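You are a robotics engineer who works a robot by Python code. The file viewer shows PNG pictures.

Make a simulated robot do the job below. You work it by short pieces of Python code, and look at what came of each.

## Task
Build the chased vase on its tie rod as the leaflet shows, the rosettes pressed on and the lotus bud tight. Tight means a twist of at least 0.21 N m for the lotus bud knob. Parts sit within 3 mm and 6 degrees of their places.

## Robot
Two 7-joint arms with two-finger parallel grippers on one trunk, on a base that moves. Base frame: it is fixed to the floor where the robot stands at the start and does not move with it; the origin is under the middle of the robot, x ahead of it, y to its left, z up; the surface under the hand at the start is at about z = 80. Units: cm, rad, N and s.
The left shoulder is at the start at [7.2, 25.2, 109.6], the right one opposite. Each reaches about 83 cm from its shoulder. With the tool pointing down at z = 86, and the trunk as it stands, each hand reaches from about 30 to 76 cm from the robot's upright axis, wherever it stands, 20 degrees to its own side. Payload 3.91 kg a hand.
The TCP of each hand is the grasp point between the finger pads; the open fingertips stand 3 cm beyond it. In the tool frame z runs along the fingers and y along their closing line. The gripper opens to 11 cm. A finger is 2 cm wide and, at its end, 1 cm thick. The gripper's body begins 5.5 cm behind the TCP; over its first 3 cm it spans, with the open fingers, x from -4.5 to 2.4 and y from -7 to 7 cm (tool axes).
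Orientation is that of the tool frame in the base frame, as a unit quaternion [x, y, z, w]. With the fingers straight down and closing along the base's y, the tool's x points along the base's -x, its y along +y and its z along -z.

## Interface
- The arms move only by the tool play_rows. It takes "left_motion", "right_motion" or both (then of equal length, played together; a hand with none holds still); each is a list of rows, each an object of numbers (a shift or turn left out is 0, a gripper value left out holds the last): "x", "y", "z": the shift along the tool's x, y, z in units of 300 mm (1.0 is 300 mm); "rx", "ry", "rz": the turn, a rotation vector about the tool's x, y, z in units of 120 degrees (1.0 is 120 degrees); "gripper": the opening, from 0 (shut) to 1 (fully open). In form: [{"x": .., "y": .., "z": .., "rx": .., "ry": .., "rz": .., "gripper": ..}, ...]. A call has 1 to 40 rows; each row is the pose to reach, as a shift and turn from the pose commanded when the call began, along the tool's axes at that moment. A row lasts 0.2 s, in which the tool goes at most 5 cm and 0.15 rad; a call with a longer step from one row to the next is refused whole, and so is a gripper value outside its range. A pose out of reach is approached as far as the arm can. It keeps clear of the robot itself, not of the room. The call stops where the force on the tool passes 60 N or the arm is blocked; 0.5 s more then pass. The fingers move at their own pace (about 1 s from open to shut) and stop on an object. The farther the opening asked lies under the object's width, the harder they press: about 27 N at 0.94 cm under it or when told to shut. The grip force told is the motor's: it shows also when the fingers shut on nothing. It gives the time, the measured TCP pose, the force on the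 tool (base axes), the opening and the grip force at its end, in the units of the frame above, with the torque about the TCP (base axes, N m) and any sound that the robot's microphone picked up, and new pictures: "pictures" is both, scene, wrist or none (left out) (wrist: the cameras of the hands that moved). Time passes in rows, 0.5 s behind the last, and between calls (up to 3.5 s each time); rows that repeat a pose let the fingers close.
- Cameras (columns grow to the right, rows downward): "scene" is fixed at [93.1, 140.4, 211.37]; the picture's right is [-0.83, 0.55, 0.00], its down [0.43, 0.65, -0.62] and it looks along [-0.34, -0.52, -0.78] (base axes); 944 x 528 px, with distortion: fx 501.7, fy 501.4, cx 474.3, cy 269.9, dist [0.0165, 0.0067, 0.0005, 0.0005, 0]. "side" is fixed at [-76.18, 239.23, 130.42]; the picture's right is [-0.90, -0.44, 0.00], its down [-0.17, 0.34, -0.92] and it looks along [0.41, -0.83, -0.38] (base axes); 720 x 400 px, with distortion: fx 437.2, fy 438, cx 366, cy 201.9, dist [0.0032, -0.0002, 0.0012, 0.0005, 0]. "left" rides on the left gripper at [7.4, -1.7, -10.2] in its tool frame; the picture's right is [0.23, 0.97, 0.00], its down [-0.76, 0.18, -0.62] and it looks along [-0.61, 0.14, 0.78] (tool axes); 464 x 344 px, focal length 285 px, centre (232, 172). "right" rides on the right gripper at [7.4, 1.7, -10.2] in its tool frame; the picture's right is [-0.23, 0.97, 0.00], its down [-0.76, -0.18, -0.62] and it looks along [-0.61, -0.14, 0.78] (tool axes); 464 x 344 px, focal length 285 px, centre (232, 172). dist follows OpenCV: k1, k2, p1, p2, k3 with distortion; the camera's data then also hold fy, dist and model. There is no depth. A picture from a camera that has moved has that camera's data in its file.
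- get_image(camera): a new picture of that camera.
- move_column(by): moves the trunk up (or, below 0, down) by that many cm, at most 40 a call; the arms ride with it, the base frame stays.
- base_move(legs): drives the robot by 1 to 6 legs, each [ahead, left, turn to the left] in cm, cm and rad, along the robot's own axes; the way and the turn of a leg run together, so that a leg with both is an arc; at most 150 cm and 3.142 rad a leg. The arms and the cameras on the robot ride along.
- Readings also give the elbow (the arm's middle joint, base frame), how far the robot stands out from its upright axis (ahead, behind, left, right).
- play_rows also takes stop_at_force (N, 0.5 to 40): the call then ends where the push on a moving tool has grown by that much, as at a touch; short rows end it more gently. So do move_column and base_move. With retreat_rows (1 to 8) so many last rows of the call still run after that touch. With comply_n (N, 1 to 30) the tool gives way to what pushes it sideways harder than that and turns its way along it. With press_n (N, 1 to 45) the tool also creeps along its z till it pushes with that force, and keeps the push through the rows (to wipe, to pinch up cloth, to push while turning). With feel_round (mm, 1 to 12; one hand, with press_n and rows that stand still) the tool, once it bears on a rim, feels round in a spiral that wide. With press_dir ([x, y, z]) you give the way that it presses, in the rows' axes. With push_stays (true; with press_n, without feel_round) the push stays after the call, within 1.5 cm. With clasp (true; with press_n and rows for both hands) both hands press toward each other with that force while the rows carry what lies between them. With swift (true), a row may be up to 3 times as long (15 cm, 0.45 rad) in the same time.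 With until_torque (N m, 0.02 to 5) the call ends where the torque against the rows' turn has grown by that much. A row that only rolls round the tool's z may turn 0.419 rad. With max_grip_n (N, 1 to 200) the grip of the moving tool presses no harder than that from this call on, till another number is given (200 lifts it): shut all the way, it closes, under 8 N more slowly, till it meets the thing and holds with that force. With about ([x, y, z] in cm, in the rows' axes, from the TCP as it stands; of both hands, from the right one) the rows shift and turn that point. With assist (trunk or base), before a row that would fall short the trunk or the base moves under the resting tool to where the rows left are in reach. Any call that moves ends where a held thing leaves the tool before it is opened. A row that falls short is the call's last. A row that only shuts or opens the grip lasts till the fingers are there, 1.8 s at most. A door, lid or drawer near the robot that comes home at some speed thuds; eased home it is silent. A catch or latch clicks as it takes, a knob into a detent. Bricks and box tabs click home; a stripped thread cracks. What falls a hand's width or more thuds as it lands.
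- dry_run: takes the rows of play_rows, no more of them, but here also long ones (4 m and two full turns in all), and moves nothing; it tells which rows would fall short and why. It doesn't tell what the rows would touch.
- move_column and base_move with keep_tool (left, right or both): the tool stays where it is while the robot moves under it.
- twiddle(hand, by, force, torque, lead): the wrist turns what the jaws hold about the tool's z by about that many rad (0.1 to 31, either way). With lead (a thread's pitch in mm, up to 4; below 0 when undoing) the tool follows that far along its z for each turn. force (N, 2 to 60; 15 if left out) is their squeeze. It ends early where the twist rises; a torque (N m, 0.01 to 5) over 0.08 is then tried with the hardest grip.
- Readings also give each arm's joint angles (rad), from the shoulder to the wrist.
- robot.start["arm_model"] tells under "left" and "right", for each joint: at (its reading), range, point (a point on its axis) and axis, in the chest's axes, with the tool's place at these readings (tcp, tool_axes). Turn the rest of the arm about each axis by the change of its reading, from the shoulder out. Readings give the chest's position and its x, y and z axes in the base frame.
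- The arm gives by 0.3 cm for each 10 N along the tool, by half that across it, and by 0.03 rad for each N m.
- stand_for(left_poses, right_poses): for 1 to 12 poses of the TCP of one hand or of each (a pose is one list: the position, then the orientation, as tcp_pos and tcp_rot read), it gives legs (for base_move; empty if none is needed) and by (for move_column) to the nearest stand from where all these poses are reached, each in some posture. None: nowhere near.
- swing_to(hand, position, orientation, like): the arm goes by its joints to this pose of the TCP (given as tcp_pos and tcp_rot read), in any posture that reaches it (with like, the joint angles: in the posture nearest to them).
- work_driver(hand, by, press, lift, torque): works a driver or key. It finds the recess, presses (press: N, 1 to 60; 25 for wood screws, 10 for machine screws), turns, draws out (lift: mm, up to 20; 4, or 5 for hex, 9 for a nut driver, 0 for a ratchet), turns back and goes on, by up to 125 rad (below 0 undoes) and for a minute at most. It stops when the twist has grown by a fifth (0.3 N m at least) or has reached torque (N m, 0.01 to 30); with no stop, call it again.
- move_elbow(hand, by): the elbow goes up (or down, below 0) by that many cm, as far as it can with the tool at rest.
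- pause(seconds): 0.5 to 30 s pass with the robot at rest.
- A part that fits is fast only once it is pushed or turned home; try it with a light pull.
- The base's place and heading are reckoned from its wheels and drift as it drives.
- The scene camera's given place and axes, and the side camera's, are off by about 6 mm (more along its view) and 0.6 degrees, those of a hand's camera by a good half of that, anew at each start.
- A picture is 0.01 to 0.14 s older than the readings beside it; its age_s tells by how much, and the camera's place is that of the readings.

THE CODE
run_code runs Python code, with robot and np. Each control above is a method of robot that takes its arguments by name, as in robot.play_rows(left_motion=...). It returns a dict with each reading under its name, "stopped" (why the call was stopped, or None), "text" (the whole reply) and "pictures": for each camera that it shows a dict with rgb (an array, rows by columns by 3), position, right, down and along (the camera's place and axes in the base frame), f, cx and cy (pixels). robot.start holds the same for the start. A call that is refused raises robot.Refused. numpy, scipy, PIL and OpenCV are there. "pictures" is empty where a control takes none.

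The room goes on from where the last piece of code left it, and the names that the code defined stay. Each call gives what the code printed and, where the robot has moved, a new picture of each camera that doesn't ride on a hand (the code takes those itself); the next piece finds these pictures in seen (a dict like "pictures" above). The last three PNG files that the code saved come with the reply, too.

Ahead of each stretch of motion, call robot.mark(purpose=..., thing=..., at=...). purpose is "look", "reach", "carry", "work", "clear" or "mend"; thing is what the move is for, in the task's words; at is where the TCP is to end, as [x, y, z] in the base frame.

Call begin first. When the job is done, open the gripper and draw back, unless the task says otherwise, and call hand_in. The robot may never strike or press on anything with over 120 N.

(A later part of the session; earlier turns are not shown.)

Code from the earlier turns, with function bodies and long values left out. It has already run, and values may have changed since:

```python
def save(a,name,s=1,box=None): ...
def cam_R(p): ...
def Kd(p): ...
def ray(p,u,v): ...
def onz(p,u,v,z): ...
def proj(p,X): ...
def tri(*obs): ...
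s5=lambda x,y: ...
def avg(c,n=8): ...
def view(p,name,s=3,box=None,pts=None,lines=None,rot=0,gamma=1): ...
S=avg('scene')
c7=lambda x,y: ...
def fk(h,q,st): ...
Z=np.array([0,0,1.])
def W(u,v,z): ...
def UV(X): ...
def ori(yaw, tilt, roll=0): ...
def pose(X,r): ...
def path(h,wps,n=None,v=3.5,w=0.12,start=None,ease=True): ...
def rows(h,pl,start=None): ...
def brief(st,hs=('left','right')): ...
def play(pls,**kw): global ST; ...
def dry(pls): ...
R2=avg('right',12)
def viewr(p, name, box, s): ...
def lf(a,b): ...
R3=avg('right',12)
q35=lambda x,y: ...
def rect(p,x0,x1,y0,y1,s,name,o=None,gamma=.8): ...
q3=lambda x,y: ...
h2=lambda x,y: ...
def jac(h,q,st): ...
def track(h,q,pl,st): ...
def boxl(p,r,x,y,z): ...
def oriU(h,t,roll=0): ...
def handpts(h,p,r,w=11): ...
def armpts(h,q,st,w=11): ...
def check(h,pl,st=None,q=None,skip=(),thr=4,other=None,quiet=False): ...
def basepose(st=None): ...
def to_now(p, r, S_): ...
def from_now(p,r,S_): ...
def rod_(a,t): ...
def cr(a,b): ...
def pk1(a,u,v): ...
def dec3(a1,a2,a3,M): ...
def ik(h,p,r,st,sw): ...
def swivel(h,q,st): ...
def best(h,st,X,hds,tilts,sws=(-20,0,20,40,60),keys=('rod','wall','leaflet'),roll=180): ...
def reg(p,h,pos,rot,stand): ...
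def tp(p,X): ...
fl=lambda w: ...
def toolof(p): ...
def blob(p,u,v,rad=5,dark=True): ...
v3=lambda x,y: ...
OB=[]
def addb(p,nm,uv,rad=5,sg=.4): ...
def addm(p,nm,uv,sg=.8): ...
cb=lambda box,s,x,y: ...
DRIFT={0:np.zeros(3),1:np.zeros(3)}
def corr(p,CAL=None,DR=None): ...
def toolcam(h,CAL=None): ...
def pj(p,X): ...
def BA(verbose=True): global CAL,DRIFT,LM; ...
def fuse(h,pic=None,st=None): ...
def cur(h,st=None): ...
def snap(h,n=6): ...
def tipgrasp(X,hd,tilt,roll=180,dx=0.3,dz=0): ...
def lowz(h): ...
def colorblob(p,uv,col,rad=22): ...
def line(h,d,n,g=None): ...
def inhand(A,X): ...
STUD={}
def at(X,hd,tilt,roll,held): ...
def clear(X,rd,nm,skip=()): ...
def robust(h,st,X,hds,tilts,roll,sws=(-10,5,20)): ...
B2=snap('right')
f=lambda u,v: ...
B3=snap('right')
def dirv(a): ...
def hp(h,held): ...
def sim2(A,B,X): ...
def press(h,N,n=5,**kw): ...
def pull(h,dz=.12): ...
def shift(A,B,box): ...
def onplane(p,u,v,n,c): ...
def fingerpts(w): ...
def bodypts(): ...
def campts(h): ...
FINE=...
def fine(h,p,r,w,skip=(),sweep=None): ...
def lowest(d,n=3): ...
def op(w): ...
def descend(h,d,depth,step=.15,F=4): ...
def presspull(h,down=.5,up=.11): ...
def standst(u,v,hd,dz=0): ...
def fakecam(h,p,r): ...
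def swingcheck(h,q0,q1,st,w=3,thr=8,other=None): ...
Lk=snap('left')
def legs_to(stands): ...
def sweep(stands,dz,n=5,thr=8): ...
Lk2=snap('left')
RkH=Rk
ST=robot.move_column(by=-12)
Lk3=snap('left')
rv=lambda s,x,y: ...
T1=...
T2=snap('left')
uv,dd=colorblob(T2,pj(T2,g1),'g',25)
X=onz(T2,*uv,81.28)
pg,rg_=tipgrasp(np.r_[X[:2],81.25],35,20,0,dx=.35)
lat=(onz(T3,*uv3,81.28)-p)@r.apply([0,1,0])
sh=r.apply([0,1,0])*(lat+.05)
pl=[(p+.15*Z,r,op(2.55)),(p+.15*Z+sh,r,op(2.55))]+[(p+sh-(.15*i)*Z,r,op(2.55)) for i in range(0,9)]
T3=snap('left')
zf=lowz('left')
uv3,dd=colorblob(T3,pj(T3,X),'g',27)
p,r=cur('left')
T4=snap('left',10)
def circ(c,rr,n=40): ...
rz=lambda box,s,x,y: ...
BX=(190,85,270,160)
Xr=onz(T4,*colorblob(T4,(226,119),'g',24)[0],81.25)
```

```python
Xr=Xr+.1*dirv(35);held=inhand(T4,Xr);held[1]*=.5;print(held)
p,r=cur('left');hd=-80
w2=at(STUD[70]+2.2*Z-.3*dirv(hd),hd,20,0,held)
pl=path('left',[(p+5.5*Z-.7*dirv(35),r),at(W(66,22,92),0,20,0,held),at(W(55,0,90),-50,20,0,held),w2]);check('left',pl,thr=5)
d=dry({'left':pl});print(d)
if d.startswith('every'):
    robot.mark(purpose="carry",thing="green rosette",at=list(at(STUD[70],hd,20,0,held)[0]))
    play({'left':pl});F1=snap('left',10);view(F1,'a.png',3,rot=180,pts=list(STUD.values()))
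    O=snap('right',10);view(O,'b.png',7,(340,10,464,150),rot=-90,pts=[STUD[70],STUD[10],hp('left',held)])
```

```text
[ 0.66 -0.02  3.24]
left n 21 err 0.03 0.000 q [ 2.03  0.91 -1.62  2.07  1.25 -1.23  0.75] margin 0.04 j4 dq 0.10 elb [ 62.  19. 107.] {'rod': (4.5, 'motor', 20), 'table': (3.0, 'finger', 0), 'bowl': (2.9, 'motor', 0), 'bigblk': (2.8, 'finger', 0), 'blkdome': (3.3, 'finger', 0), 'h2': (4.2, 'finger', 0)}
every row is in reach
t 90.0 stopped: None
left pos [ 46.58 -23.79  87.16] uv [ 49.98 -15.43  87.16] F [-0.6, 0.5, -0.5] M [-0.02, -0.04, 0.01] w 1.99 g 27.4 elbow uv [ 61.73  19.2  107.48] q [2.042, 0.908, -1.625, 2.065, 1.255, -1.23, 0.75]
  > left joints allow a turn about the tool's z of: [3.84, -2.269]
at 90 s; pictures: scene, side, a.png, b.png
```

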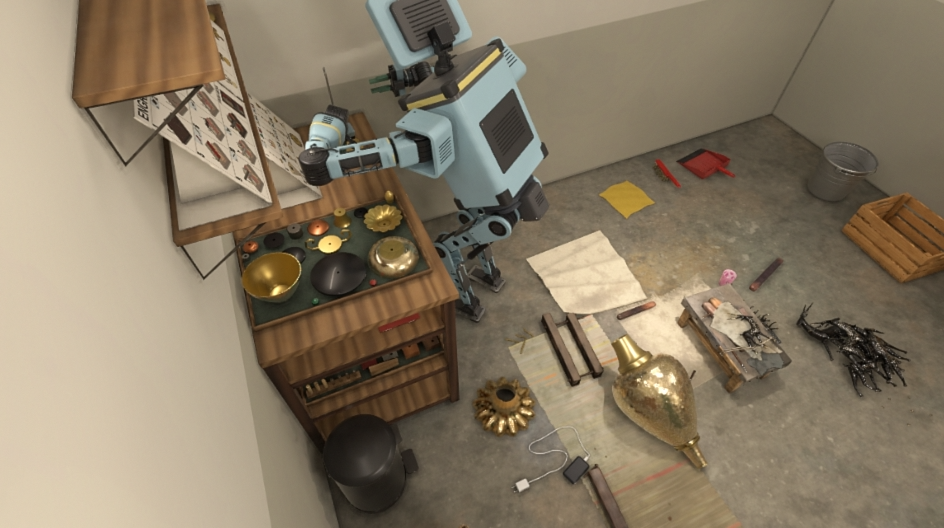

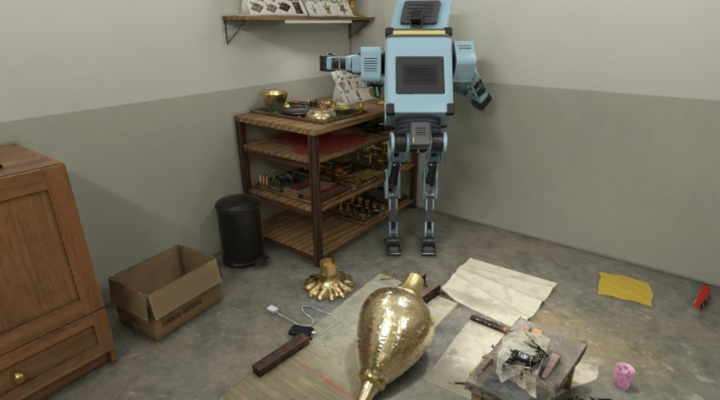

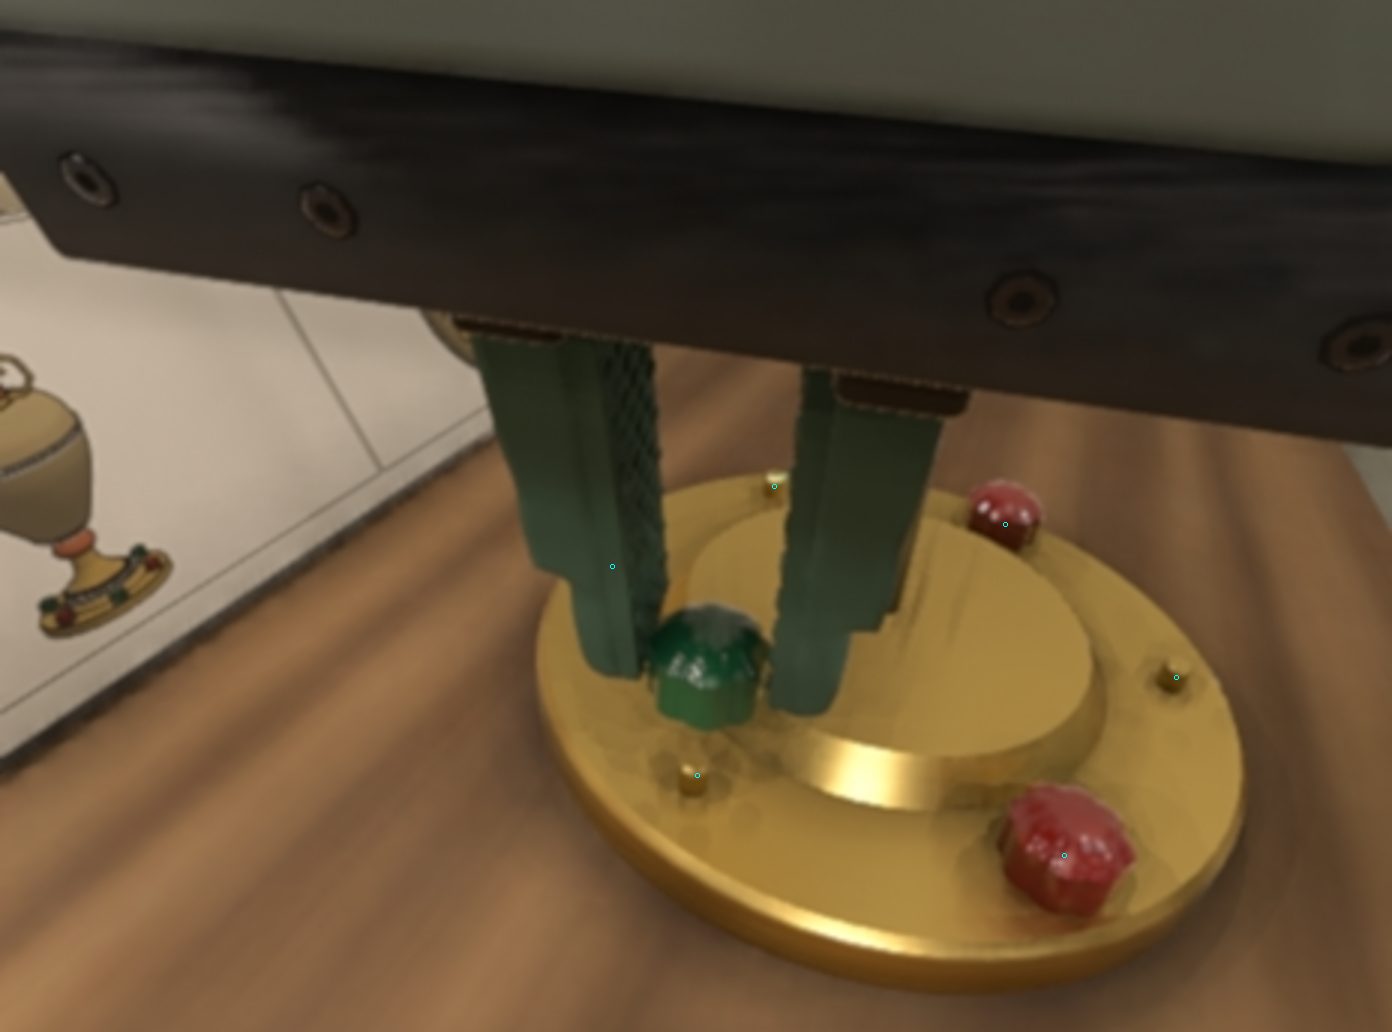

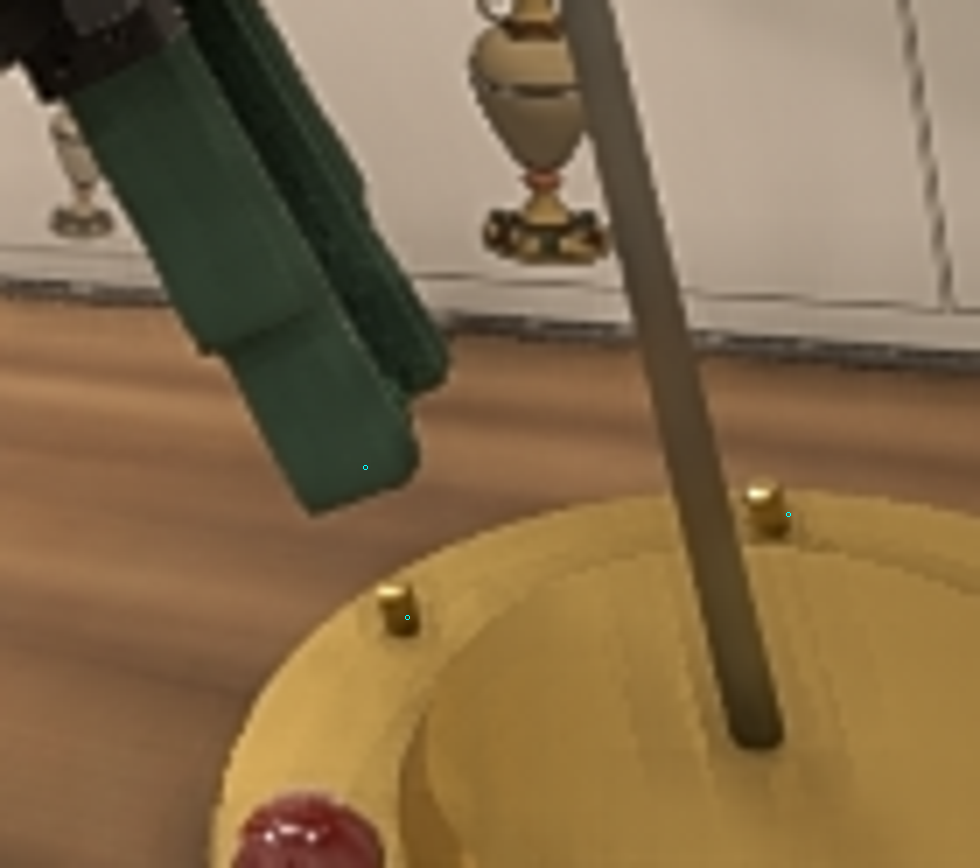

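```python
def zoom(p,c,name,hw=22,s=20,rot=180,gamma=.8,pts=None,lines=None):
    box=(int(c[0])-hw,int(c[1])-hw,int(c[0])+hw,int(c[1])+hw);view(p,name,s,box,rot=rot,gamma=gamma,pts=pts,lines=lines)
    return {180:lambda x,y:(box[2]-x/s-.5,box[3]-y/s-.5),0:lambda x,y:(box[0]+x/s-.5,box[1]+y/s-.5),-90:lambda x,y:(box[0]+y/s-.5,box[3]-x/s-.5)}[rot]
Xs=onz(F1,*q3(692,778),81.47)
zf_=zoom(F1,pj(F1,Xs),'a.png',lines=[circ(Xs-.3*Z,.3),circ(Xs+.3*Z,.3)]);print(UV(Xs))
print(tri((F1,*q3(691,768)),(O,340+596/7-.5,150-395/7-.5)),UV(tri((F1,*q3(691,768)),(O,340+596/7-.5,150-395/7-.5))[0]))
for a,xy in((190,(1175,676)),(310,(775,483))):print(a,UV(onz(F1,*q3(*xy),81.47)),UV(STUD[a]))
X130=onz(F1,*colorblob(F1,q3(1066,850),'r',30)[0],81.52);X130[2]=81.17;print(UV(X130))
zoom(F1,pj(F1,X130+.4*Z),'b.png',30,14,lines=[circ(X130,1.03),circ(X130+.85*Z,1.03)])
Xh=hp('left',held);zoom(F1,pj(F1,Xh+.4*Z),'c.png',30,14,lines=[circ(Xh,1.03),circ(Xh+.85*Z,1.03)])
```

```text
[ 50.16 -15.96  81.47]
(array([ 46.68, -24.26,  81.79]), [0.02, 0.02]) [ 50.15 -15.88  81.79]
190 [ 41.58 -23.46  81.47] [ 41.56 -23.39  81.5 ]
310 [ 52.28 -27.25  81.47] [ 52.21 -27.01  81.5 ]
[ 43.73 -17.15  81.17]
at 90 s; pictures: a.png, b.png, c.png
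```

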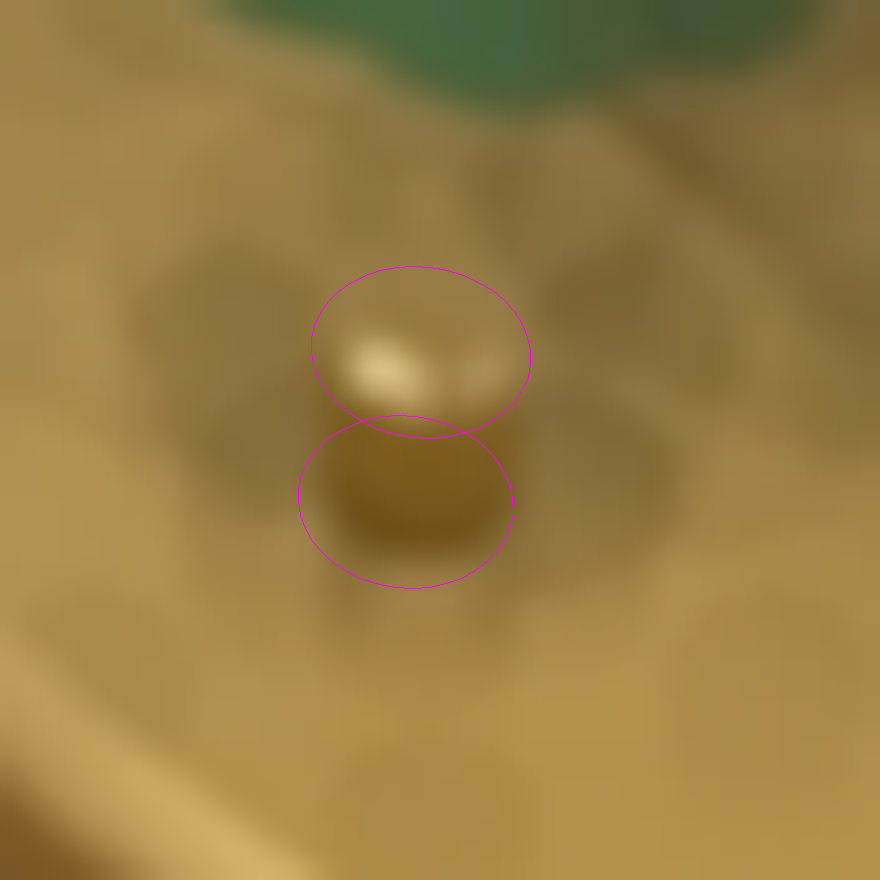

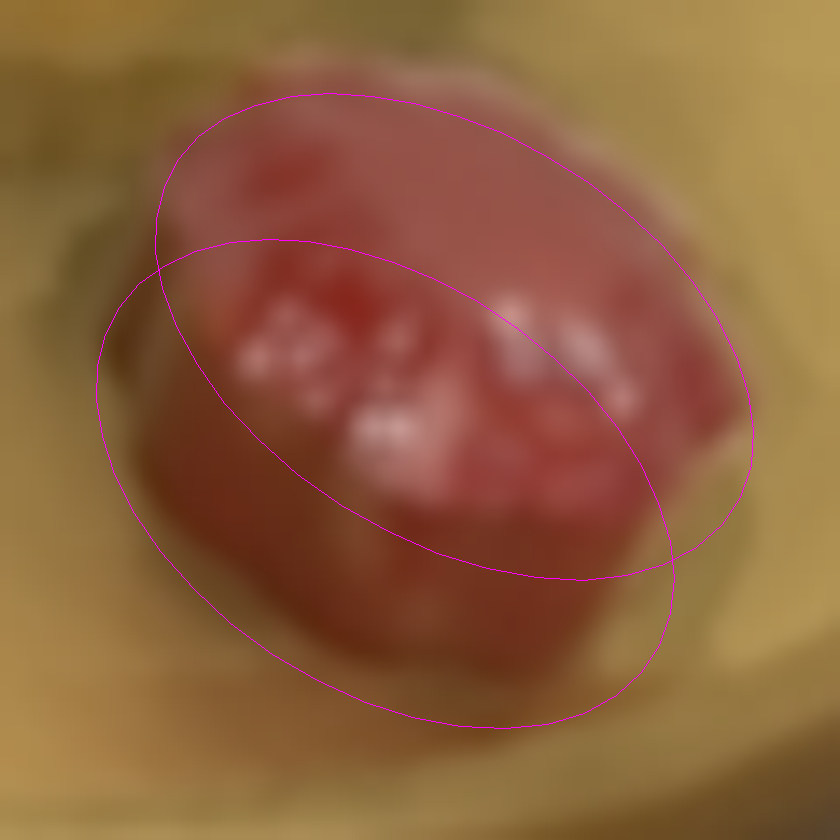

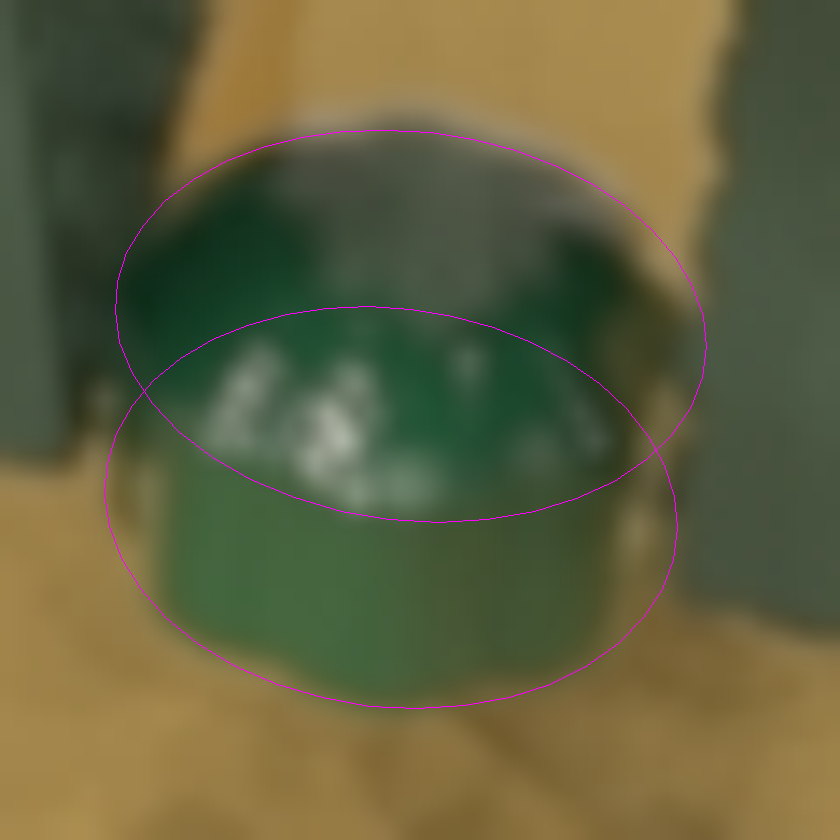

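```python
Xs=W(50.14,-16.0,81.17)
def seat(h,Xs,above=1.05,depth=1.6):
    p,r=cur(h);tg=Xs+above*Z-r.apply(held)
    pl=path(h,[(tg,r)],v=.9,ease=False)+[(tg-.15*(i+1)*Z,r,None) for i in range(int(depth/.15))]
    play({h:pl},stop_at_force=4);A=snap(h);print('held at',UV(hp(h,held)));return A
robot.mark(purpose="work",thing="green rosette onto its stud",at=list(Xs-cur('left')[1].apply(held)))
F2=seat('left',Xs);view(F2,'a.png',3,rot=180,pts=[Xs])
```

```text
t 93.0 stopped: stopped in row 11 (left hand): the force on the tool changed by as much as was asked; the commanded pose now lies on the row's line, as far along as the tool got
left pos [ 46.76 -23.67  84.6 ] uv [ 50.13 -15.28  84.6 ] F [-0.1, -0.8, 1.4] M [-0.01, -0.04, -0.04] w 1.99 g 27.6 elbow uv [ 61.49  19.53 106.03] q [1.988, 0.901, -1.641, 2.046, 1.199, -1.194, 0.754]
  > left joints allow a turn about the tool's z of: [3.84, -2.269]
  > stopped in row 11 (left hand): the force on the tool changed by as much as was asked; the commanded pose now lies on the row's line, as far along as the tool got
held at [ 50.19 -15.89  81.35]
at 93 s; pictures: scene, side, a.png
```

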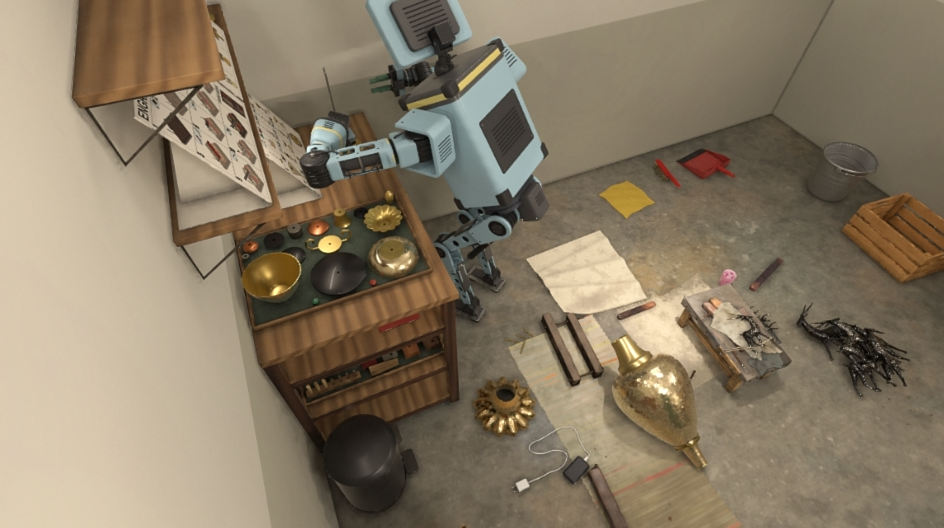

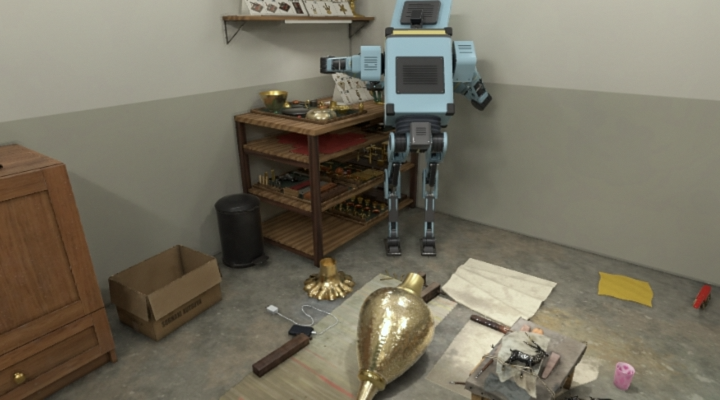

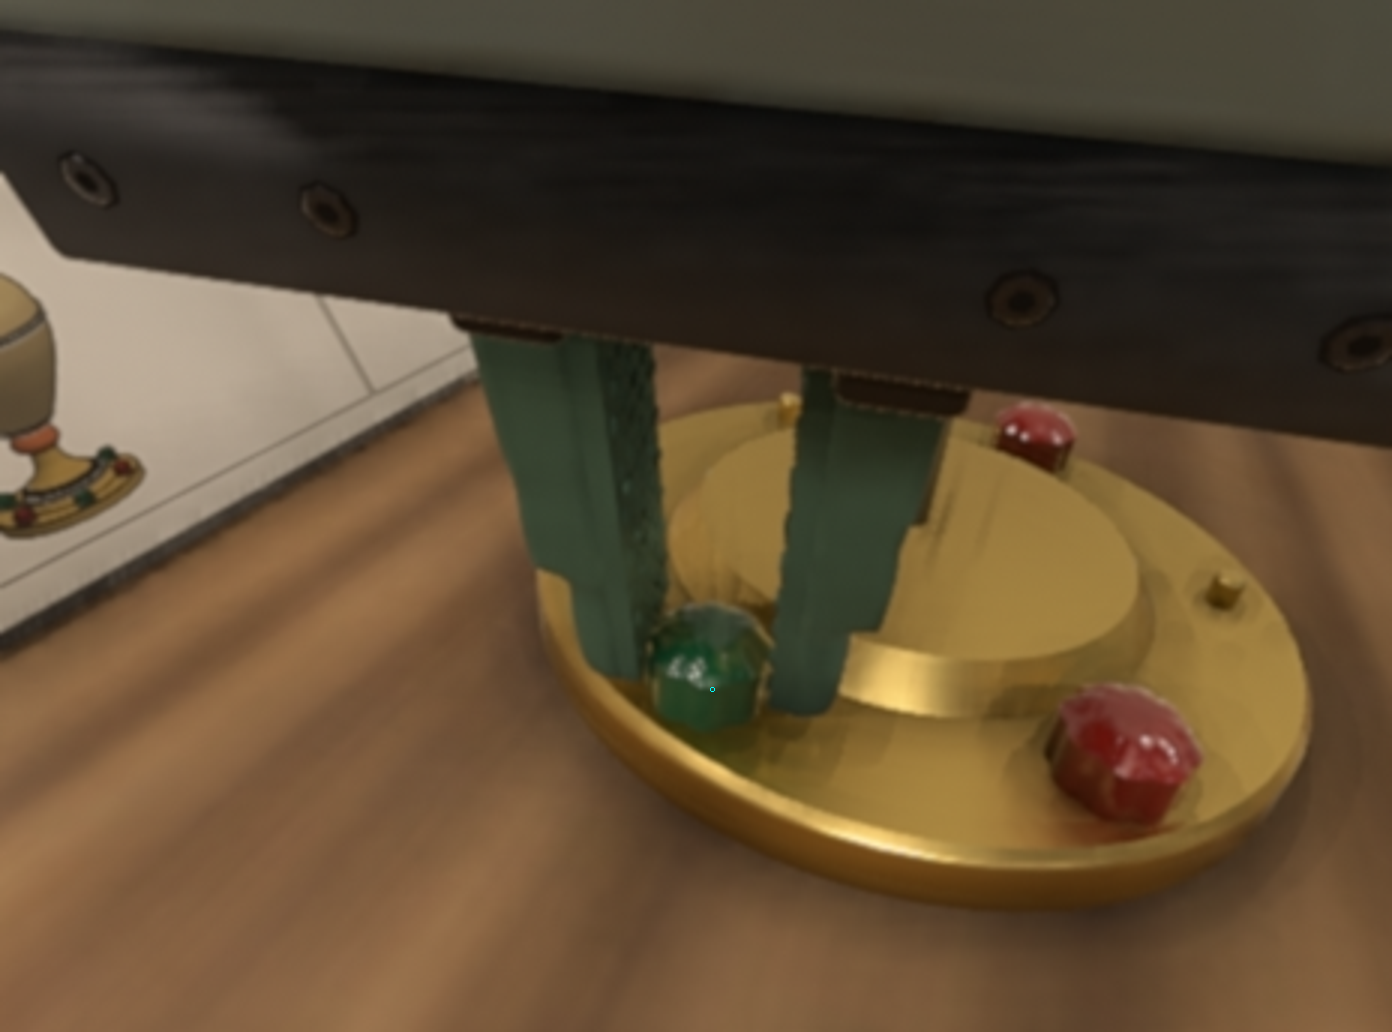

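```python
p,r=cur('left')
play({'left':[(p-.25*Z,r,None),(p-.45*Z,r,None)]+[(p-.6*Z,r,None)]*3});F3=snap('left');print(UV(hp('left',held)))
```

```text
t 94.1 stopped: None
left pos [ 46.77 -23.82  84.51] uv [ 50.17 -15.42  84.51] F [-0.6, 0.2, 11.2] M [-0.18, 0.13, 0.12] w 1.99 g 27.2 elbow uv [ 61.34  19.24 105.96] q [1.981, 0.908, -1.637, 2.049, 1.187, -1.182, 0.759]
  > left joints allow a turn about the tool's z of: [3.84, -2.269]
  > heard: snap
[ 50.25 -15.97  81.12]
at 94 s; pictures: scene, side
```

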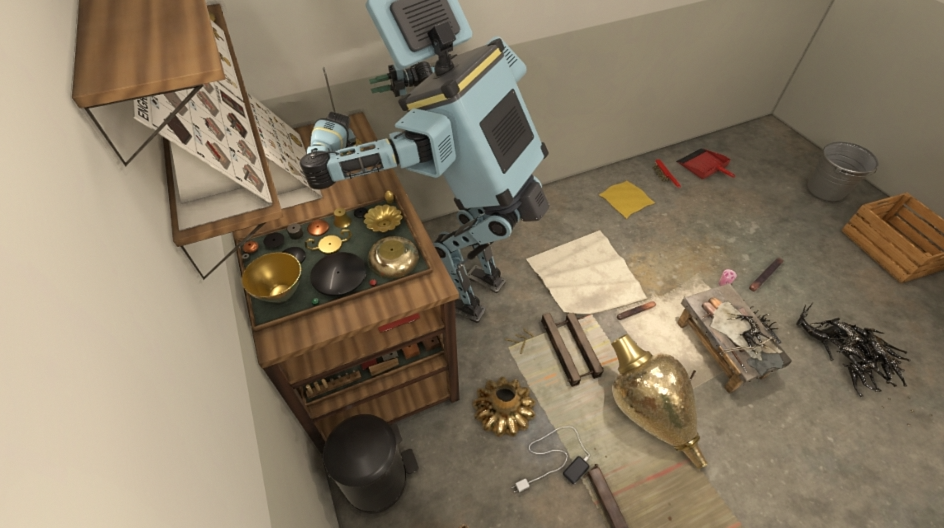

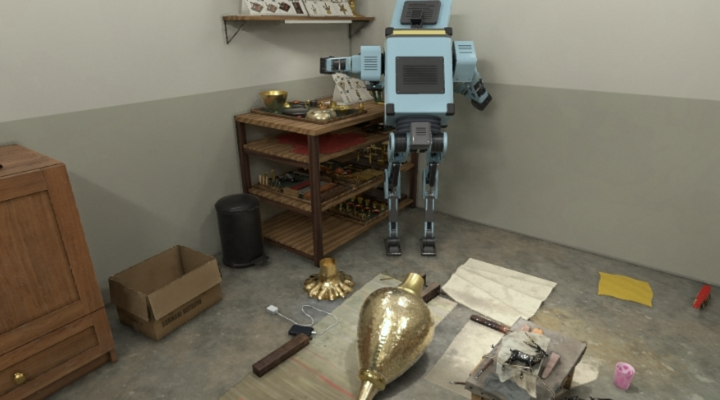

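```python
def pullchk(h,up=.11):
    Fz=ST[h+'_ft_force'][2];p,r=cur(h);u=Fz/25+up
    play({h:[(p+u*.6*Z,r,None)]+[(p+u*Z,r,None)]*4});A=snap(h);print('held at',UV(hp(h,held)));return A
F4=pullchk('left')
for q_ in(Lk,):q_['raw']['stand']=1
for q_ in(Lk2,Lk3,T1,T2,T3,F1,RkH,O):q_['raw']['stand']=2
DRIFT[2]=np.zeros(3)
a=Lk['raw'];addb(a,'bigblk',q3(847,572),3);addb(a,'dome',q3(797,808),4);addb(a,'dish',q3(1077,950),4);addb(a,'neck',q3(1242,730),4);addb(a,'wash',q3(1246,881),4);addb(a,'blkdome',q3(1052,489),3)
addm(a,'g1',q3(964,504));addm(a,'g2',q3(768,465));addm(a,'r3',q3(707,665));addm(S,'g1',c7(527,605));addm(S,'g2',c7(597,848))
a=Lk2['raw'];addb(a,'neck',q3(119,928),4);addb(a,'cudome',q3(106,823),4);addb(a,'cyl',q3(43,714),4);addb(a,'saucer',q3(25,657),4);addm(a,'lfBL',q3(397,731),1)
a=T1['raw'];addb(a,'blkdome',q3(622,753),6);addb(a,'cyl',q3(912,845),7);addb(a,'saucer',q3(887,721),5);addb(a,'bead',q3(895,586),4);addb(a,'spacer',q3(808,557),3);addb(a,'bell',q3(677,548),4);addm(a,'g1',q3(422,793));addm(a,'g2',q3(43,706));addm(a,'g3',q3(580,538))
a=T2['raw'];addb(a,'blkdome',q3(1076,917),11);addm(a,'bigblk',q3(14,749),1.5);addb(a,'bell',q3(1294,578),8);addm(a,'g1',q3(692,802));addm(a,'g2',q3(353,480));addm(a,'g3',q3(1089,524))
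addb(S,'saucer',c7(307,417),2);addb(S,'bead',c7(137,453),2);addm(S,'spacer',c7(108,532),.5)
a=B2['raw'];addb(a,'wash',v3(692,222),7);addb(a,'dish',v3(456,482),6)
a=B3['raw'];addb(a,'wash',v3(720,244),5);addb(a,'dome',v3(150,470),5);addb(a,'neck',v3(635,34),6);addb(a,'bigblk',v3(39,15),4)
addm(RkH['raw'],'bell',rv(2.5,418,908),1)
BA()
for n in LM: print(n,UV(LM[n]))
```

```text
t 95.2 stopped: None
left pos [ 46.81 -23.82  84.68] uv [ 50.21 -15.42  84.68] F [0.8, 1.1, 2.3] M [0.0, -0.01, 0.04] w 1.99 g 26.3 elbow uv [ 61.59  19.   105.98] q [1.984, 0.901, -1.637, 2.046, 1.197, -1.196, 0.754]
  > left joints allow a turn about the tool's z of: [3.84, -2.269]
  > heard: pop
held at [ 50.26 -15.92  81.36]
rms 55.404802255148844 {'left': array([ -1.21, -13.94,  -0.89,   0.24,   0.06,   0.04]), 'right': array([ 9.86, -7.69, -0.77,  0.17,  0.21, -0.02]), 'scene': array([  1.95,  19.08, -38.75,  -0.11,  -0.04,   0.13])} {0: array([-1.06,  2.14, -0.04]), 2: array([ 25.76, -33.44,   0.54])} [ 1.04 11.86 -4.33  4.57 16.48  9.52] 
sd [0.03 0.04 0.04 0.   0.   0.   0.03 0.04 0.04 0.   0.   0.  ]
[('left', 'wash', array([44.8,  7.7])), ('left', 'handle', array([ 29.8, -20.3])), ('left', 'dish', array([ 9.1, 13.7])), ('left', 'dome', array([16.1, 15.9])), ('left', 'neck', array([ 12.2, -12.2])), ('right', 'wash', array([-59.7,   4.2])), ('right', 'handle', array([-16.6,   2.6])), ('left', 'bigblk', array([41.3,  0.1])), ('left', 'neck', array([58.1, 32.5])), ('left', 'dome', array([17.7, 67.3])), ('left', 'dish', array([13.6, 50.2])), ('left', 'wash', array([20.7, 11.3])), ('right', 'bigblk', array([-27.1,  14.9])), ('right', 'neck', array([-87.5,  51.7])), ('right', 'wash', array([-65.7,  32.3])), ('right', 'handle', array([-54.8,  21.9])), ('right', 'cudome', array([-6.5, 37.3])), ('right',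 'cyl', array([30.5,  8.6])), ('right', 'blkdome', array([-17.9, -27.1])), ('right', 'bigblk', array([-20.6,  11.4])), ('right', 'handle', array([-29.4,   0.5])), ('right', 'wash', array([-16. ,  10.2])), ('scene', 'wash', array([ 4.6, 37.5])), ('scene', 'neck', array([-5.1, 19.1])), ('scene', 'cudome', array([-21.8,  17.3])), ('scene', 'cyl', array([16.7,  6.4])), ('scene', 'handle', array([-1. , -2.3])), ('scene', 'bigblk', array([-17.3, -17.2])), ('scene', 'dome', array([-14.6,  -7.7])), ('scene', 'dish', array([-9.3, 20.9])), ('left', 'r2', array([ 9.2, -8.1])), ('left', 'r2', array([19. ,  8.1])), ('right', 'r2', array([-26.3,   5.7])), ('right', 'r2', array([-6.3,  3.3])), ('scene', 'r2', array([-4.1,  1.9])), ('left', 'r3', array([ 2. , -2.8])), ('left', 'r3', array([ 6.1, 17.5])), ('right', 'r3', array([15.4,  2.6])), ('scene', 'r3', array([-12. ,  -8.8])), ('right', 'lfBL', array([-5.8, 23.4])), ('right', 'lfBL', array([30.1, 25.5])), ('right', 'g0', array([ 0.1, -6.7])), ('right', 'g0', array([0.3, 5.4])), ('right', 'g1', array([217. , 101.3])), ('right', 'g2', array([102.7, -60.2])), ('right', 'g2', array([22.6, 13.8])), ('right', 'g3', array([108.1,  29.6])), ('right', 'g3', array([33.4, 12.9])), ('right', 'g4', array([0.3, 2.1])), ('right', 'g4', array([-0.3, -2.1])), ('right', 'g5', array([-0.3,  2.6])), ('right', 'g5', array([ 0.1, -2.7])), ('right', 'g6', array([ 0.6, -2.3])), ('right', 'g6', array([-0.3,  2.1])), ('left', 'bigblk', array([ 40.2, -14.3])), ('left', 'dome', array([25.4, 12.4])), ('left', 'dish', array([10.3, -8. ])), ('left', 'neck', array([29.8,  4.4])), ('left', 'wash', array([51.1, -4. ])), ('left', 'blkdome', array([ 50.6, -52.1])), ('left', 'g1', array([-282.2,  -54.4])), ('left', 'g2', array([-379.9,  -54.5])), ('left', 'r3', array([12.,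  6.])), ('scene', 'g1', array([  43.7, -120.3])), ('scene', 'g2', array([  20.1, -169. ])), ('left', 'neck', array([  65.2, -124.3])), ('left', 'cudome', array([  0.5, -34.5])), ('left', 'cyl', array([  2.6, -25.2])), ('left', 'saucer', array([-0.8, -6.6])), ('left', 'lfBL', array([-17.8, -41.5])), ('left', 'blkdome', array([-46.3, -52.8])), ('left', 'cyl', array([-15.8,   2.1])), ('left', 'saucer', array([-5.6,  5.3])), ('left', 'bead', array([-7.6,  4.9])), ('left', 'spacer', array([-6.3,  3.9])), ('left', 'bell', array([-26. , -25.7])), ('left', 'g1', array([ 87.6, 155.9])), ('left', 'g2', array([ 72.5, 119. ])), ('left', 'g3', array([56.7, 33.7])), ('left', 'blkdome', array([-1.7, 22.7])), ('left', 'bigblk', array([-38.6,  82. ])), ('left', 'bell', array([10.8, 27.1])), ('left', 'g1', array([-115.6,   22.5])), ('left', 'g2', array([-200.7,  -96.2])), ('left', 'g3', array([   7.4, -109.1])), ('scene', 'saucer', array([ 9.4, 15.5])), ('scene', 'bead', array([15.8, 21.5])), ('scene', 'spacer', array([15.2, 17.9])), ('right', 'wash', array([-29.8,  28.9])), ('right', 'dish', array([52.2, 25.3])), ('right', 'wash', array([ 21.4, -25.7])), ('right', 'dome', array([103.1,  15. ])), ('right', 'neck', array([  51. , -103.3])), ('right', 'bigblk', array([ 64.3, -12.1])), ('right', 'bell', array([ 66.5, -52.3]))]
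[ -42.6   -6.8  -40.2  -20.   -98.7    1.5  -11.3  -11.7  -11.6  -25.2 -131.8    6.1 -120.3   -9.8  105.4   88.9  101.7   65.1   -2.9   62.8   -0.3   44.9   13.5   32.
   -1.9   30.6    2.7   33.5   -4.5   33.6   13.2  -51.   -15.9  -43.7  -12.3  -30.5   16.3  -26.3]
wash [53.18 13.76 78.73]
handle [65.52 23.86 79.51]
dish [46.06 21.42 79.45]
dome [47.33 38.7  84.99]
neck [63.32 11.96 81.97]
bigblk [70.12 39.93 79.63]
cudome [75.65 14.57 78.09]
cyl [80.64 17.9  82.96]
blkdome [80.62 24.83 79.41]
r2 [59.24 31.57 78.38]
r3 [60.05 47.01 80.52]
lfBL [77.08 -3.41 72.27]
g0 [ 91.45 -38.94  89.8 ]
g1 [59.35 -0.26 98.38]
g2 [62.67 -3.34 98.9 ]
g3 [56.33  1.12 98.91]
g4 [ 79.8  -59.93  92.61]
g5 [ 72.21 -54.24  80.65]
g6 [ 75.03 -41.92  80.15]
saucer [89.89 23.1  80.04]
bead [98.2  27.39 81.62]
spacer [99.77 32.9  80.7 ]
bell [97.33 37.49 78.13]
at 95 s; pictures: scene, side
```

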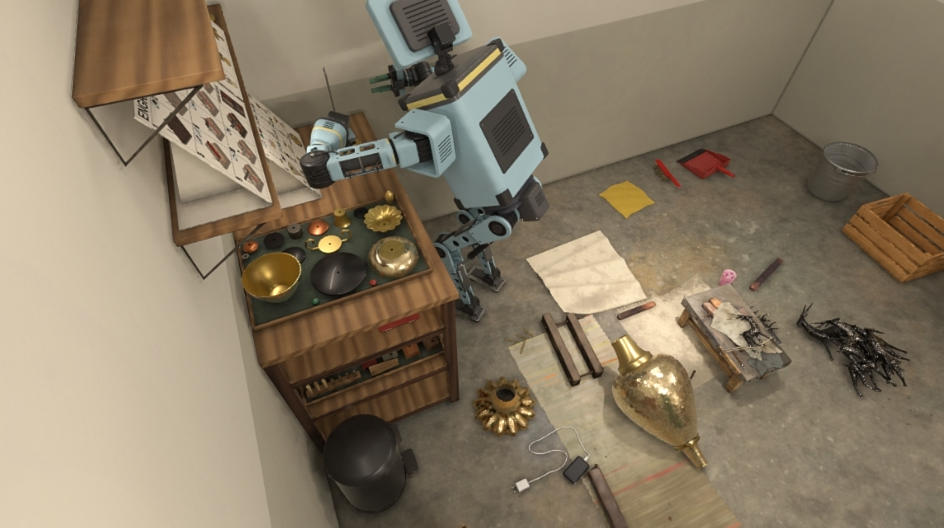

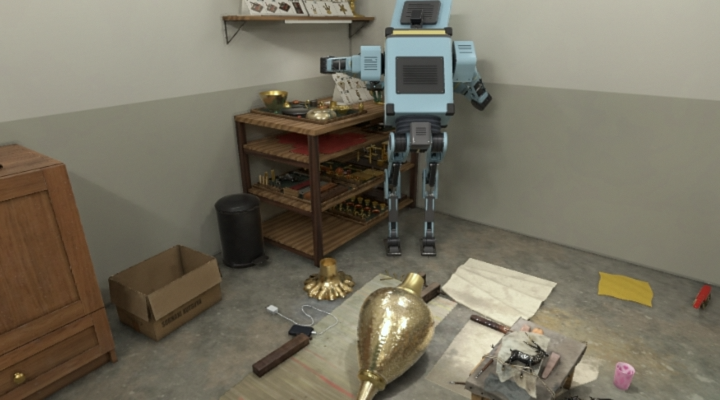

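```python
OB=[(o[0],('grid'+o[1] if (o[0] is R2 or o[0] is R3) else o[1]),*o[2:]) for o in OB]
CAL={'left':np.array([0.187,-0.099,0.486,0,-0.011,-0.005]),'right':np.array([0.196,-0.122,-0.021,-0.003,-0.005,-0.002]),'scene':np.array([0.178,-0.008,0.544,-0.005,-0.006,0.001])}
DRIFT={0:np.zeros(3),1:np.zeros(3),2:np.zeros(3)}
CAL1={k:v.copy() for k,v in CAL.items()}
np.set_printoptions(precision=3);BA();np.set_printoptions(precision=2)
for n in LM:
    if not n.startswith('grid'):print(n,UV(LM[n]))
p,r=cur('left')
robot.mark(purpose="mend",thing="green rosette",at=list(p+1.6*Z))
play({'left':path('left',[(p+1.6*Z,r)],v=.7)});F1=snap('left',10)
Xh=hp('left',held);Xs=W(50.17,-15.97,81.17);print(UV(Xh))
zoom(F1,pj(F1,Xh),'a.png',40,12,lines=[circ(Xh,1.03),circ(Xh+.85*Z,1.03),circ(Xs,.28),circ(Xs+.6*Z,.28)])
view(F1,'b.png',3,rot=180,pts=list(STUD.values()))
```

```text
rms 0.604443157300747 {'left': array([ 0.205, -0.043,  0.394, -0.001, -0.01 , -0.009]), 'right': array([ 0.218, -0.051, -0.1  , -0.005, -0.003, -0.005]), 'scene': array([ 0.199, -0.071,  0.607, -0.004, -0.006, -0.003])} {0: array([ 0.001,  0.159, -0.001]), 2: array([-0.097,  0.338, -0.009])} [ 0.93   2.929  2.345 -6.392  4.456  2.451] 
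sd [0.016 0.036 0.043 0.001 0.001 0.001 0.02  0.037 0.044 0.001 0.001 0.001]
[('left', 'wash', array([-1.9, -2.5]))]
[ 1.3  0.2  1.   0.4 -0.9  0.1 -0.3  0.5 -0.   0.1 -0.1 -0.1 -0.4 -1.4  0.3  0.6  1.5  0.9 -0.1 -0.8 -1.5 -0.  -0.8  0.5  0.7  0.1 -0.  -0.4 -0.7 -0.4 -0.3  0.9 -0.4
  0.3  0.4 -0.5 -0.6 -0.5]
wash [51.64 16.88 81.57]
handle [62.73 27.46 81.34]
dish [45.65 25.91 80.96]
dome [47.63 42.23 85.11]
neck [58.93 18.14 85.34]
bigblk [66.27 42.17 82.34]
cudome [67.68 18.06 81.46]
cyl [75.46 18.   84.06]
blkdome [79.01 28.09 81.37]
r2 [56.94 34.49 81.21]
r3 [57.02 49.97 81.18]
lfBL [62.25  2.13 80.4 ]
g1 [75.63 34.38 81.15]
g2 [75.73 49.8  81.21]
saucer [82.98 18.44 81.65]
bead [90.78 18.38 82.66]
spacer [92.92 22.5  82.05]
bell [89.17 28.47 83.94]
g3 [92.26 34.16 81.33]
t 96.6 stopped: None
left pos [ 46.89 -23.78  86.04] uv [ 50.28 -15.36  86.04] F [-0.5, 0.3, 0.1] M [-0.01, -0.01, 0.01] w 1.99 g 27.2 elbow uv [ 61.69  18.83 106.81] q [2.007, 0.906, -1.616, 2.054, 1.23, -1.223, 0.747]
  > left joints allow a turn about the tool's z of: [3.84, -2.269]
[ 50.25 -15.88  82.81]
at 97 s; pictures: scene, side, a.png, b.png
```

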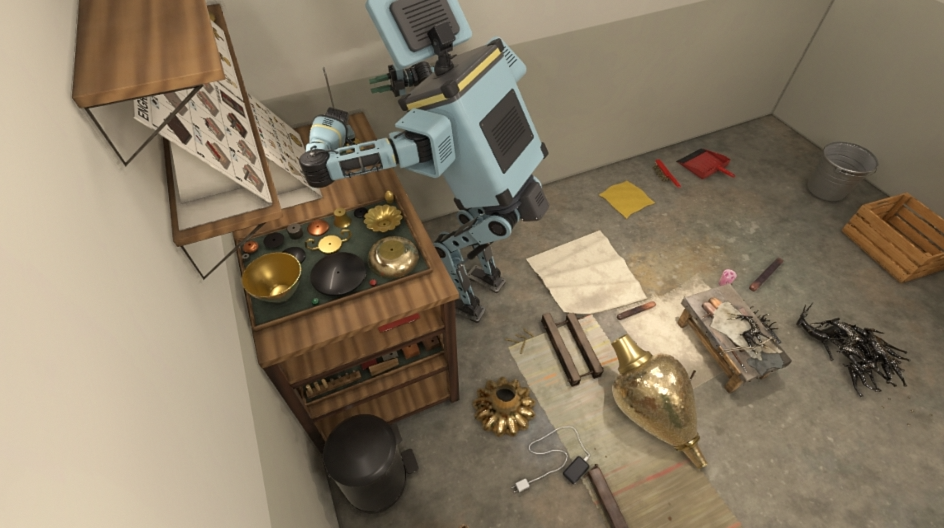

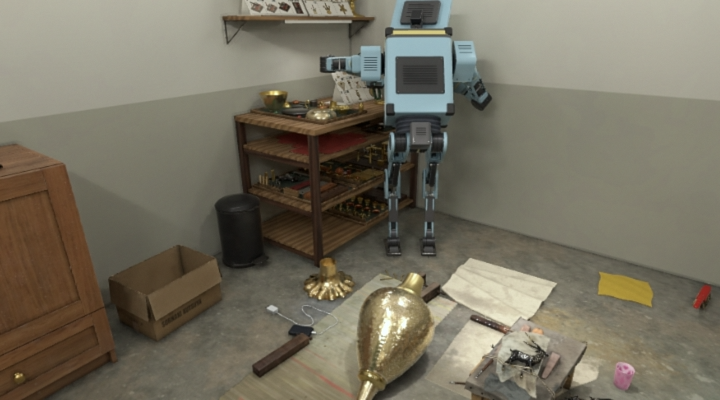

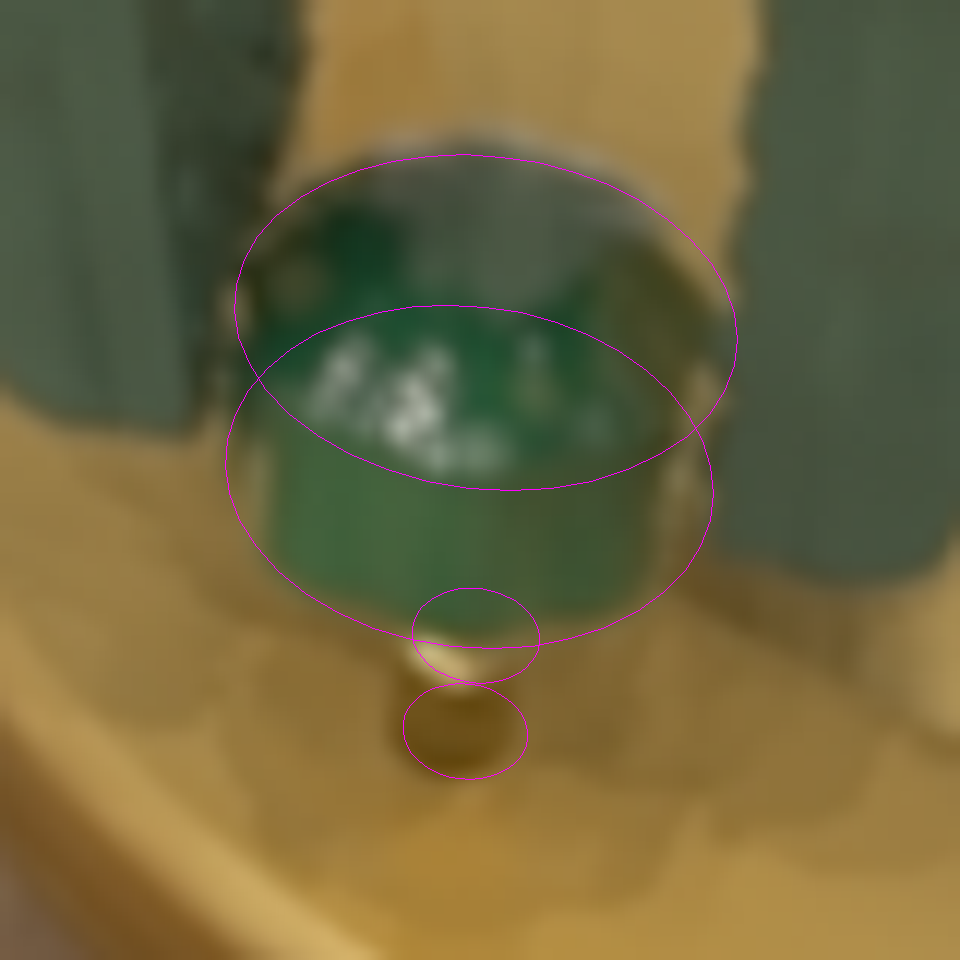

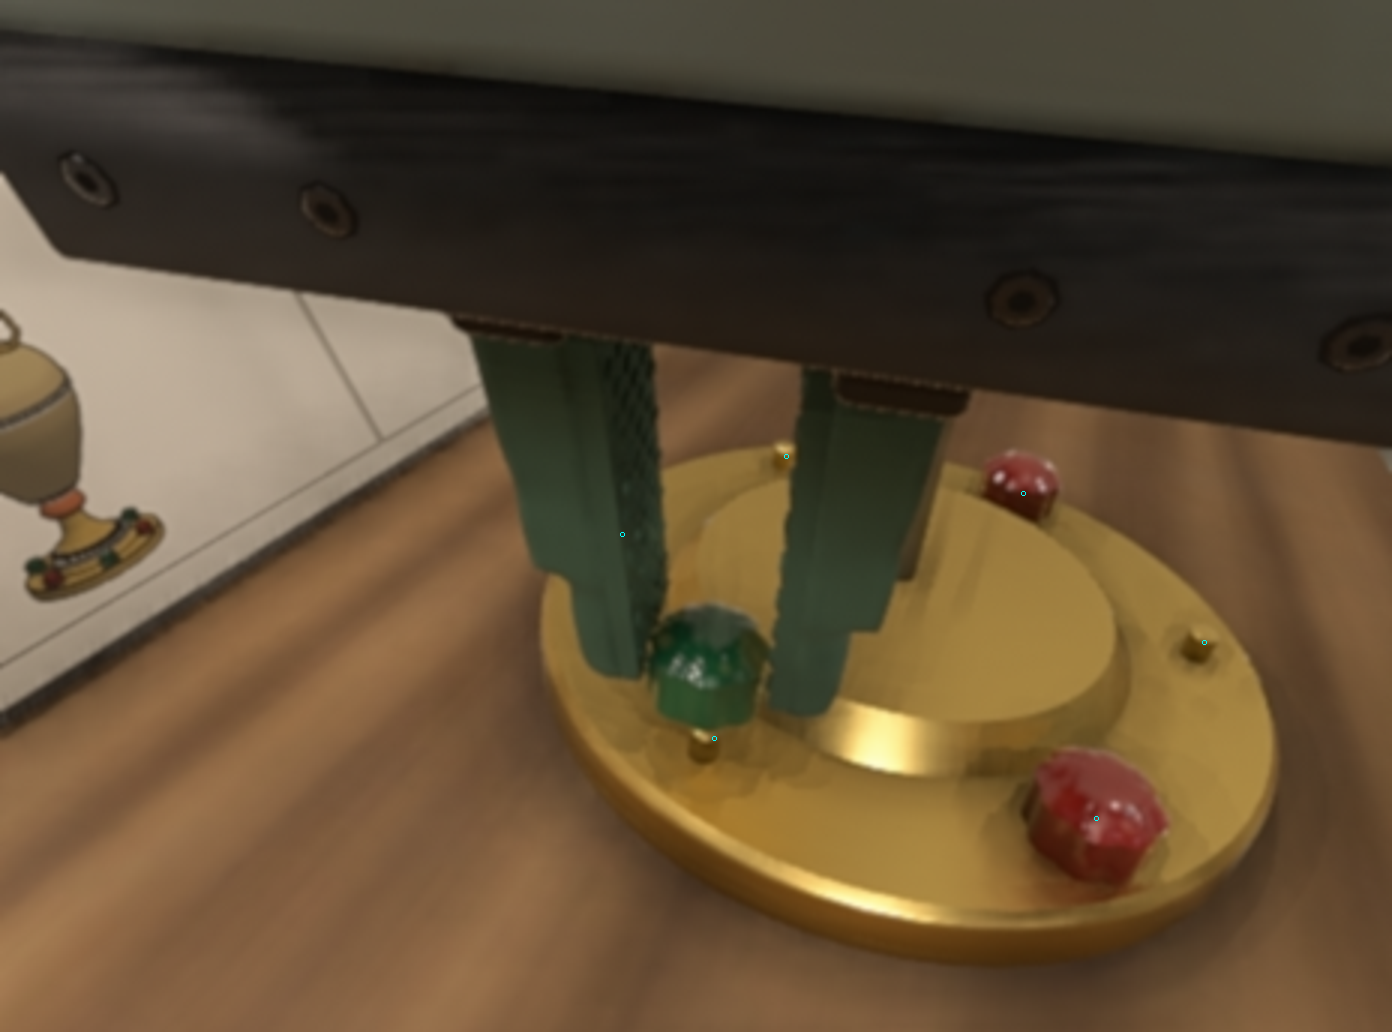

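```python
Xs=W(50.21,-15.94,81.17)
robot.mark(purpose="work",thing="green rosette onto its stud",at=list(Xs-cur('left')[1].apply(held)))
F2=seat('left',Xs,above=.9)
p,r=cur('left')
play({'left':[(p-.3*Z,r,None),(p-.6*Z,r,None)]+[(p-.8*Z,r,None)]*3});F3=snap('left');print(UV(hp('left',held)))
```

```text
t 98.3 stopped: stopped in row 6 (left hand): the force on the tool changed by as much as was asked; the commanded pose now lies on the row's line, as far along as the tool got
left pos [ 46.58 -23.85  84.95] uv [ 49.99 -15.49  84.95] F [0.0, 0.6, -1.1] M [0.01, 0.02, -0.01] w 1.99 g 27.7 elbow uv [ 61.63  18.91 106.15] q [1.986, 0.899, -1.621, 2.046, 1.206, -1.21, 0.75]
  > left joints allow a turn about the tool's z of: [3.84, -2.269]
  > stopped in row 6 (left hand): the force on the tool changed by as much as was asked; the commanded pose now lies on the row's line, as far along as the tool got
held at [ 50.12 -15.99  81.77]
t 99.4 stopped: None
left pos [ 46.78 -23.85  84.55] uv [ 50.18 -15.45  84.55] F [1.5, 2.0, 6.3] M [-0.1, 0.17, -0.08] w 2.0 g 26.8 elbow uv [ 61.83  19.07 105.81] q [1.97, 0.906, -1.623, 2.047, 1.19, -1.192, 0.749]
  > left joints allow a turn about the tool's z of: [3.84, -2.269]
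  > heard: snap
[ 50.23 -16.    81.27]
at 99 s; pictures: scene, side
```

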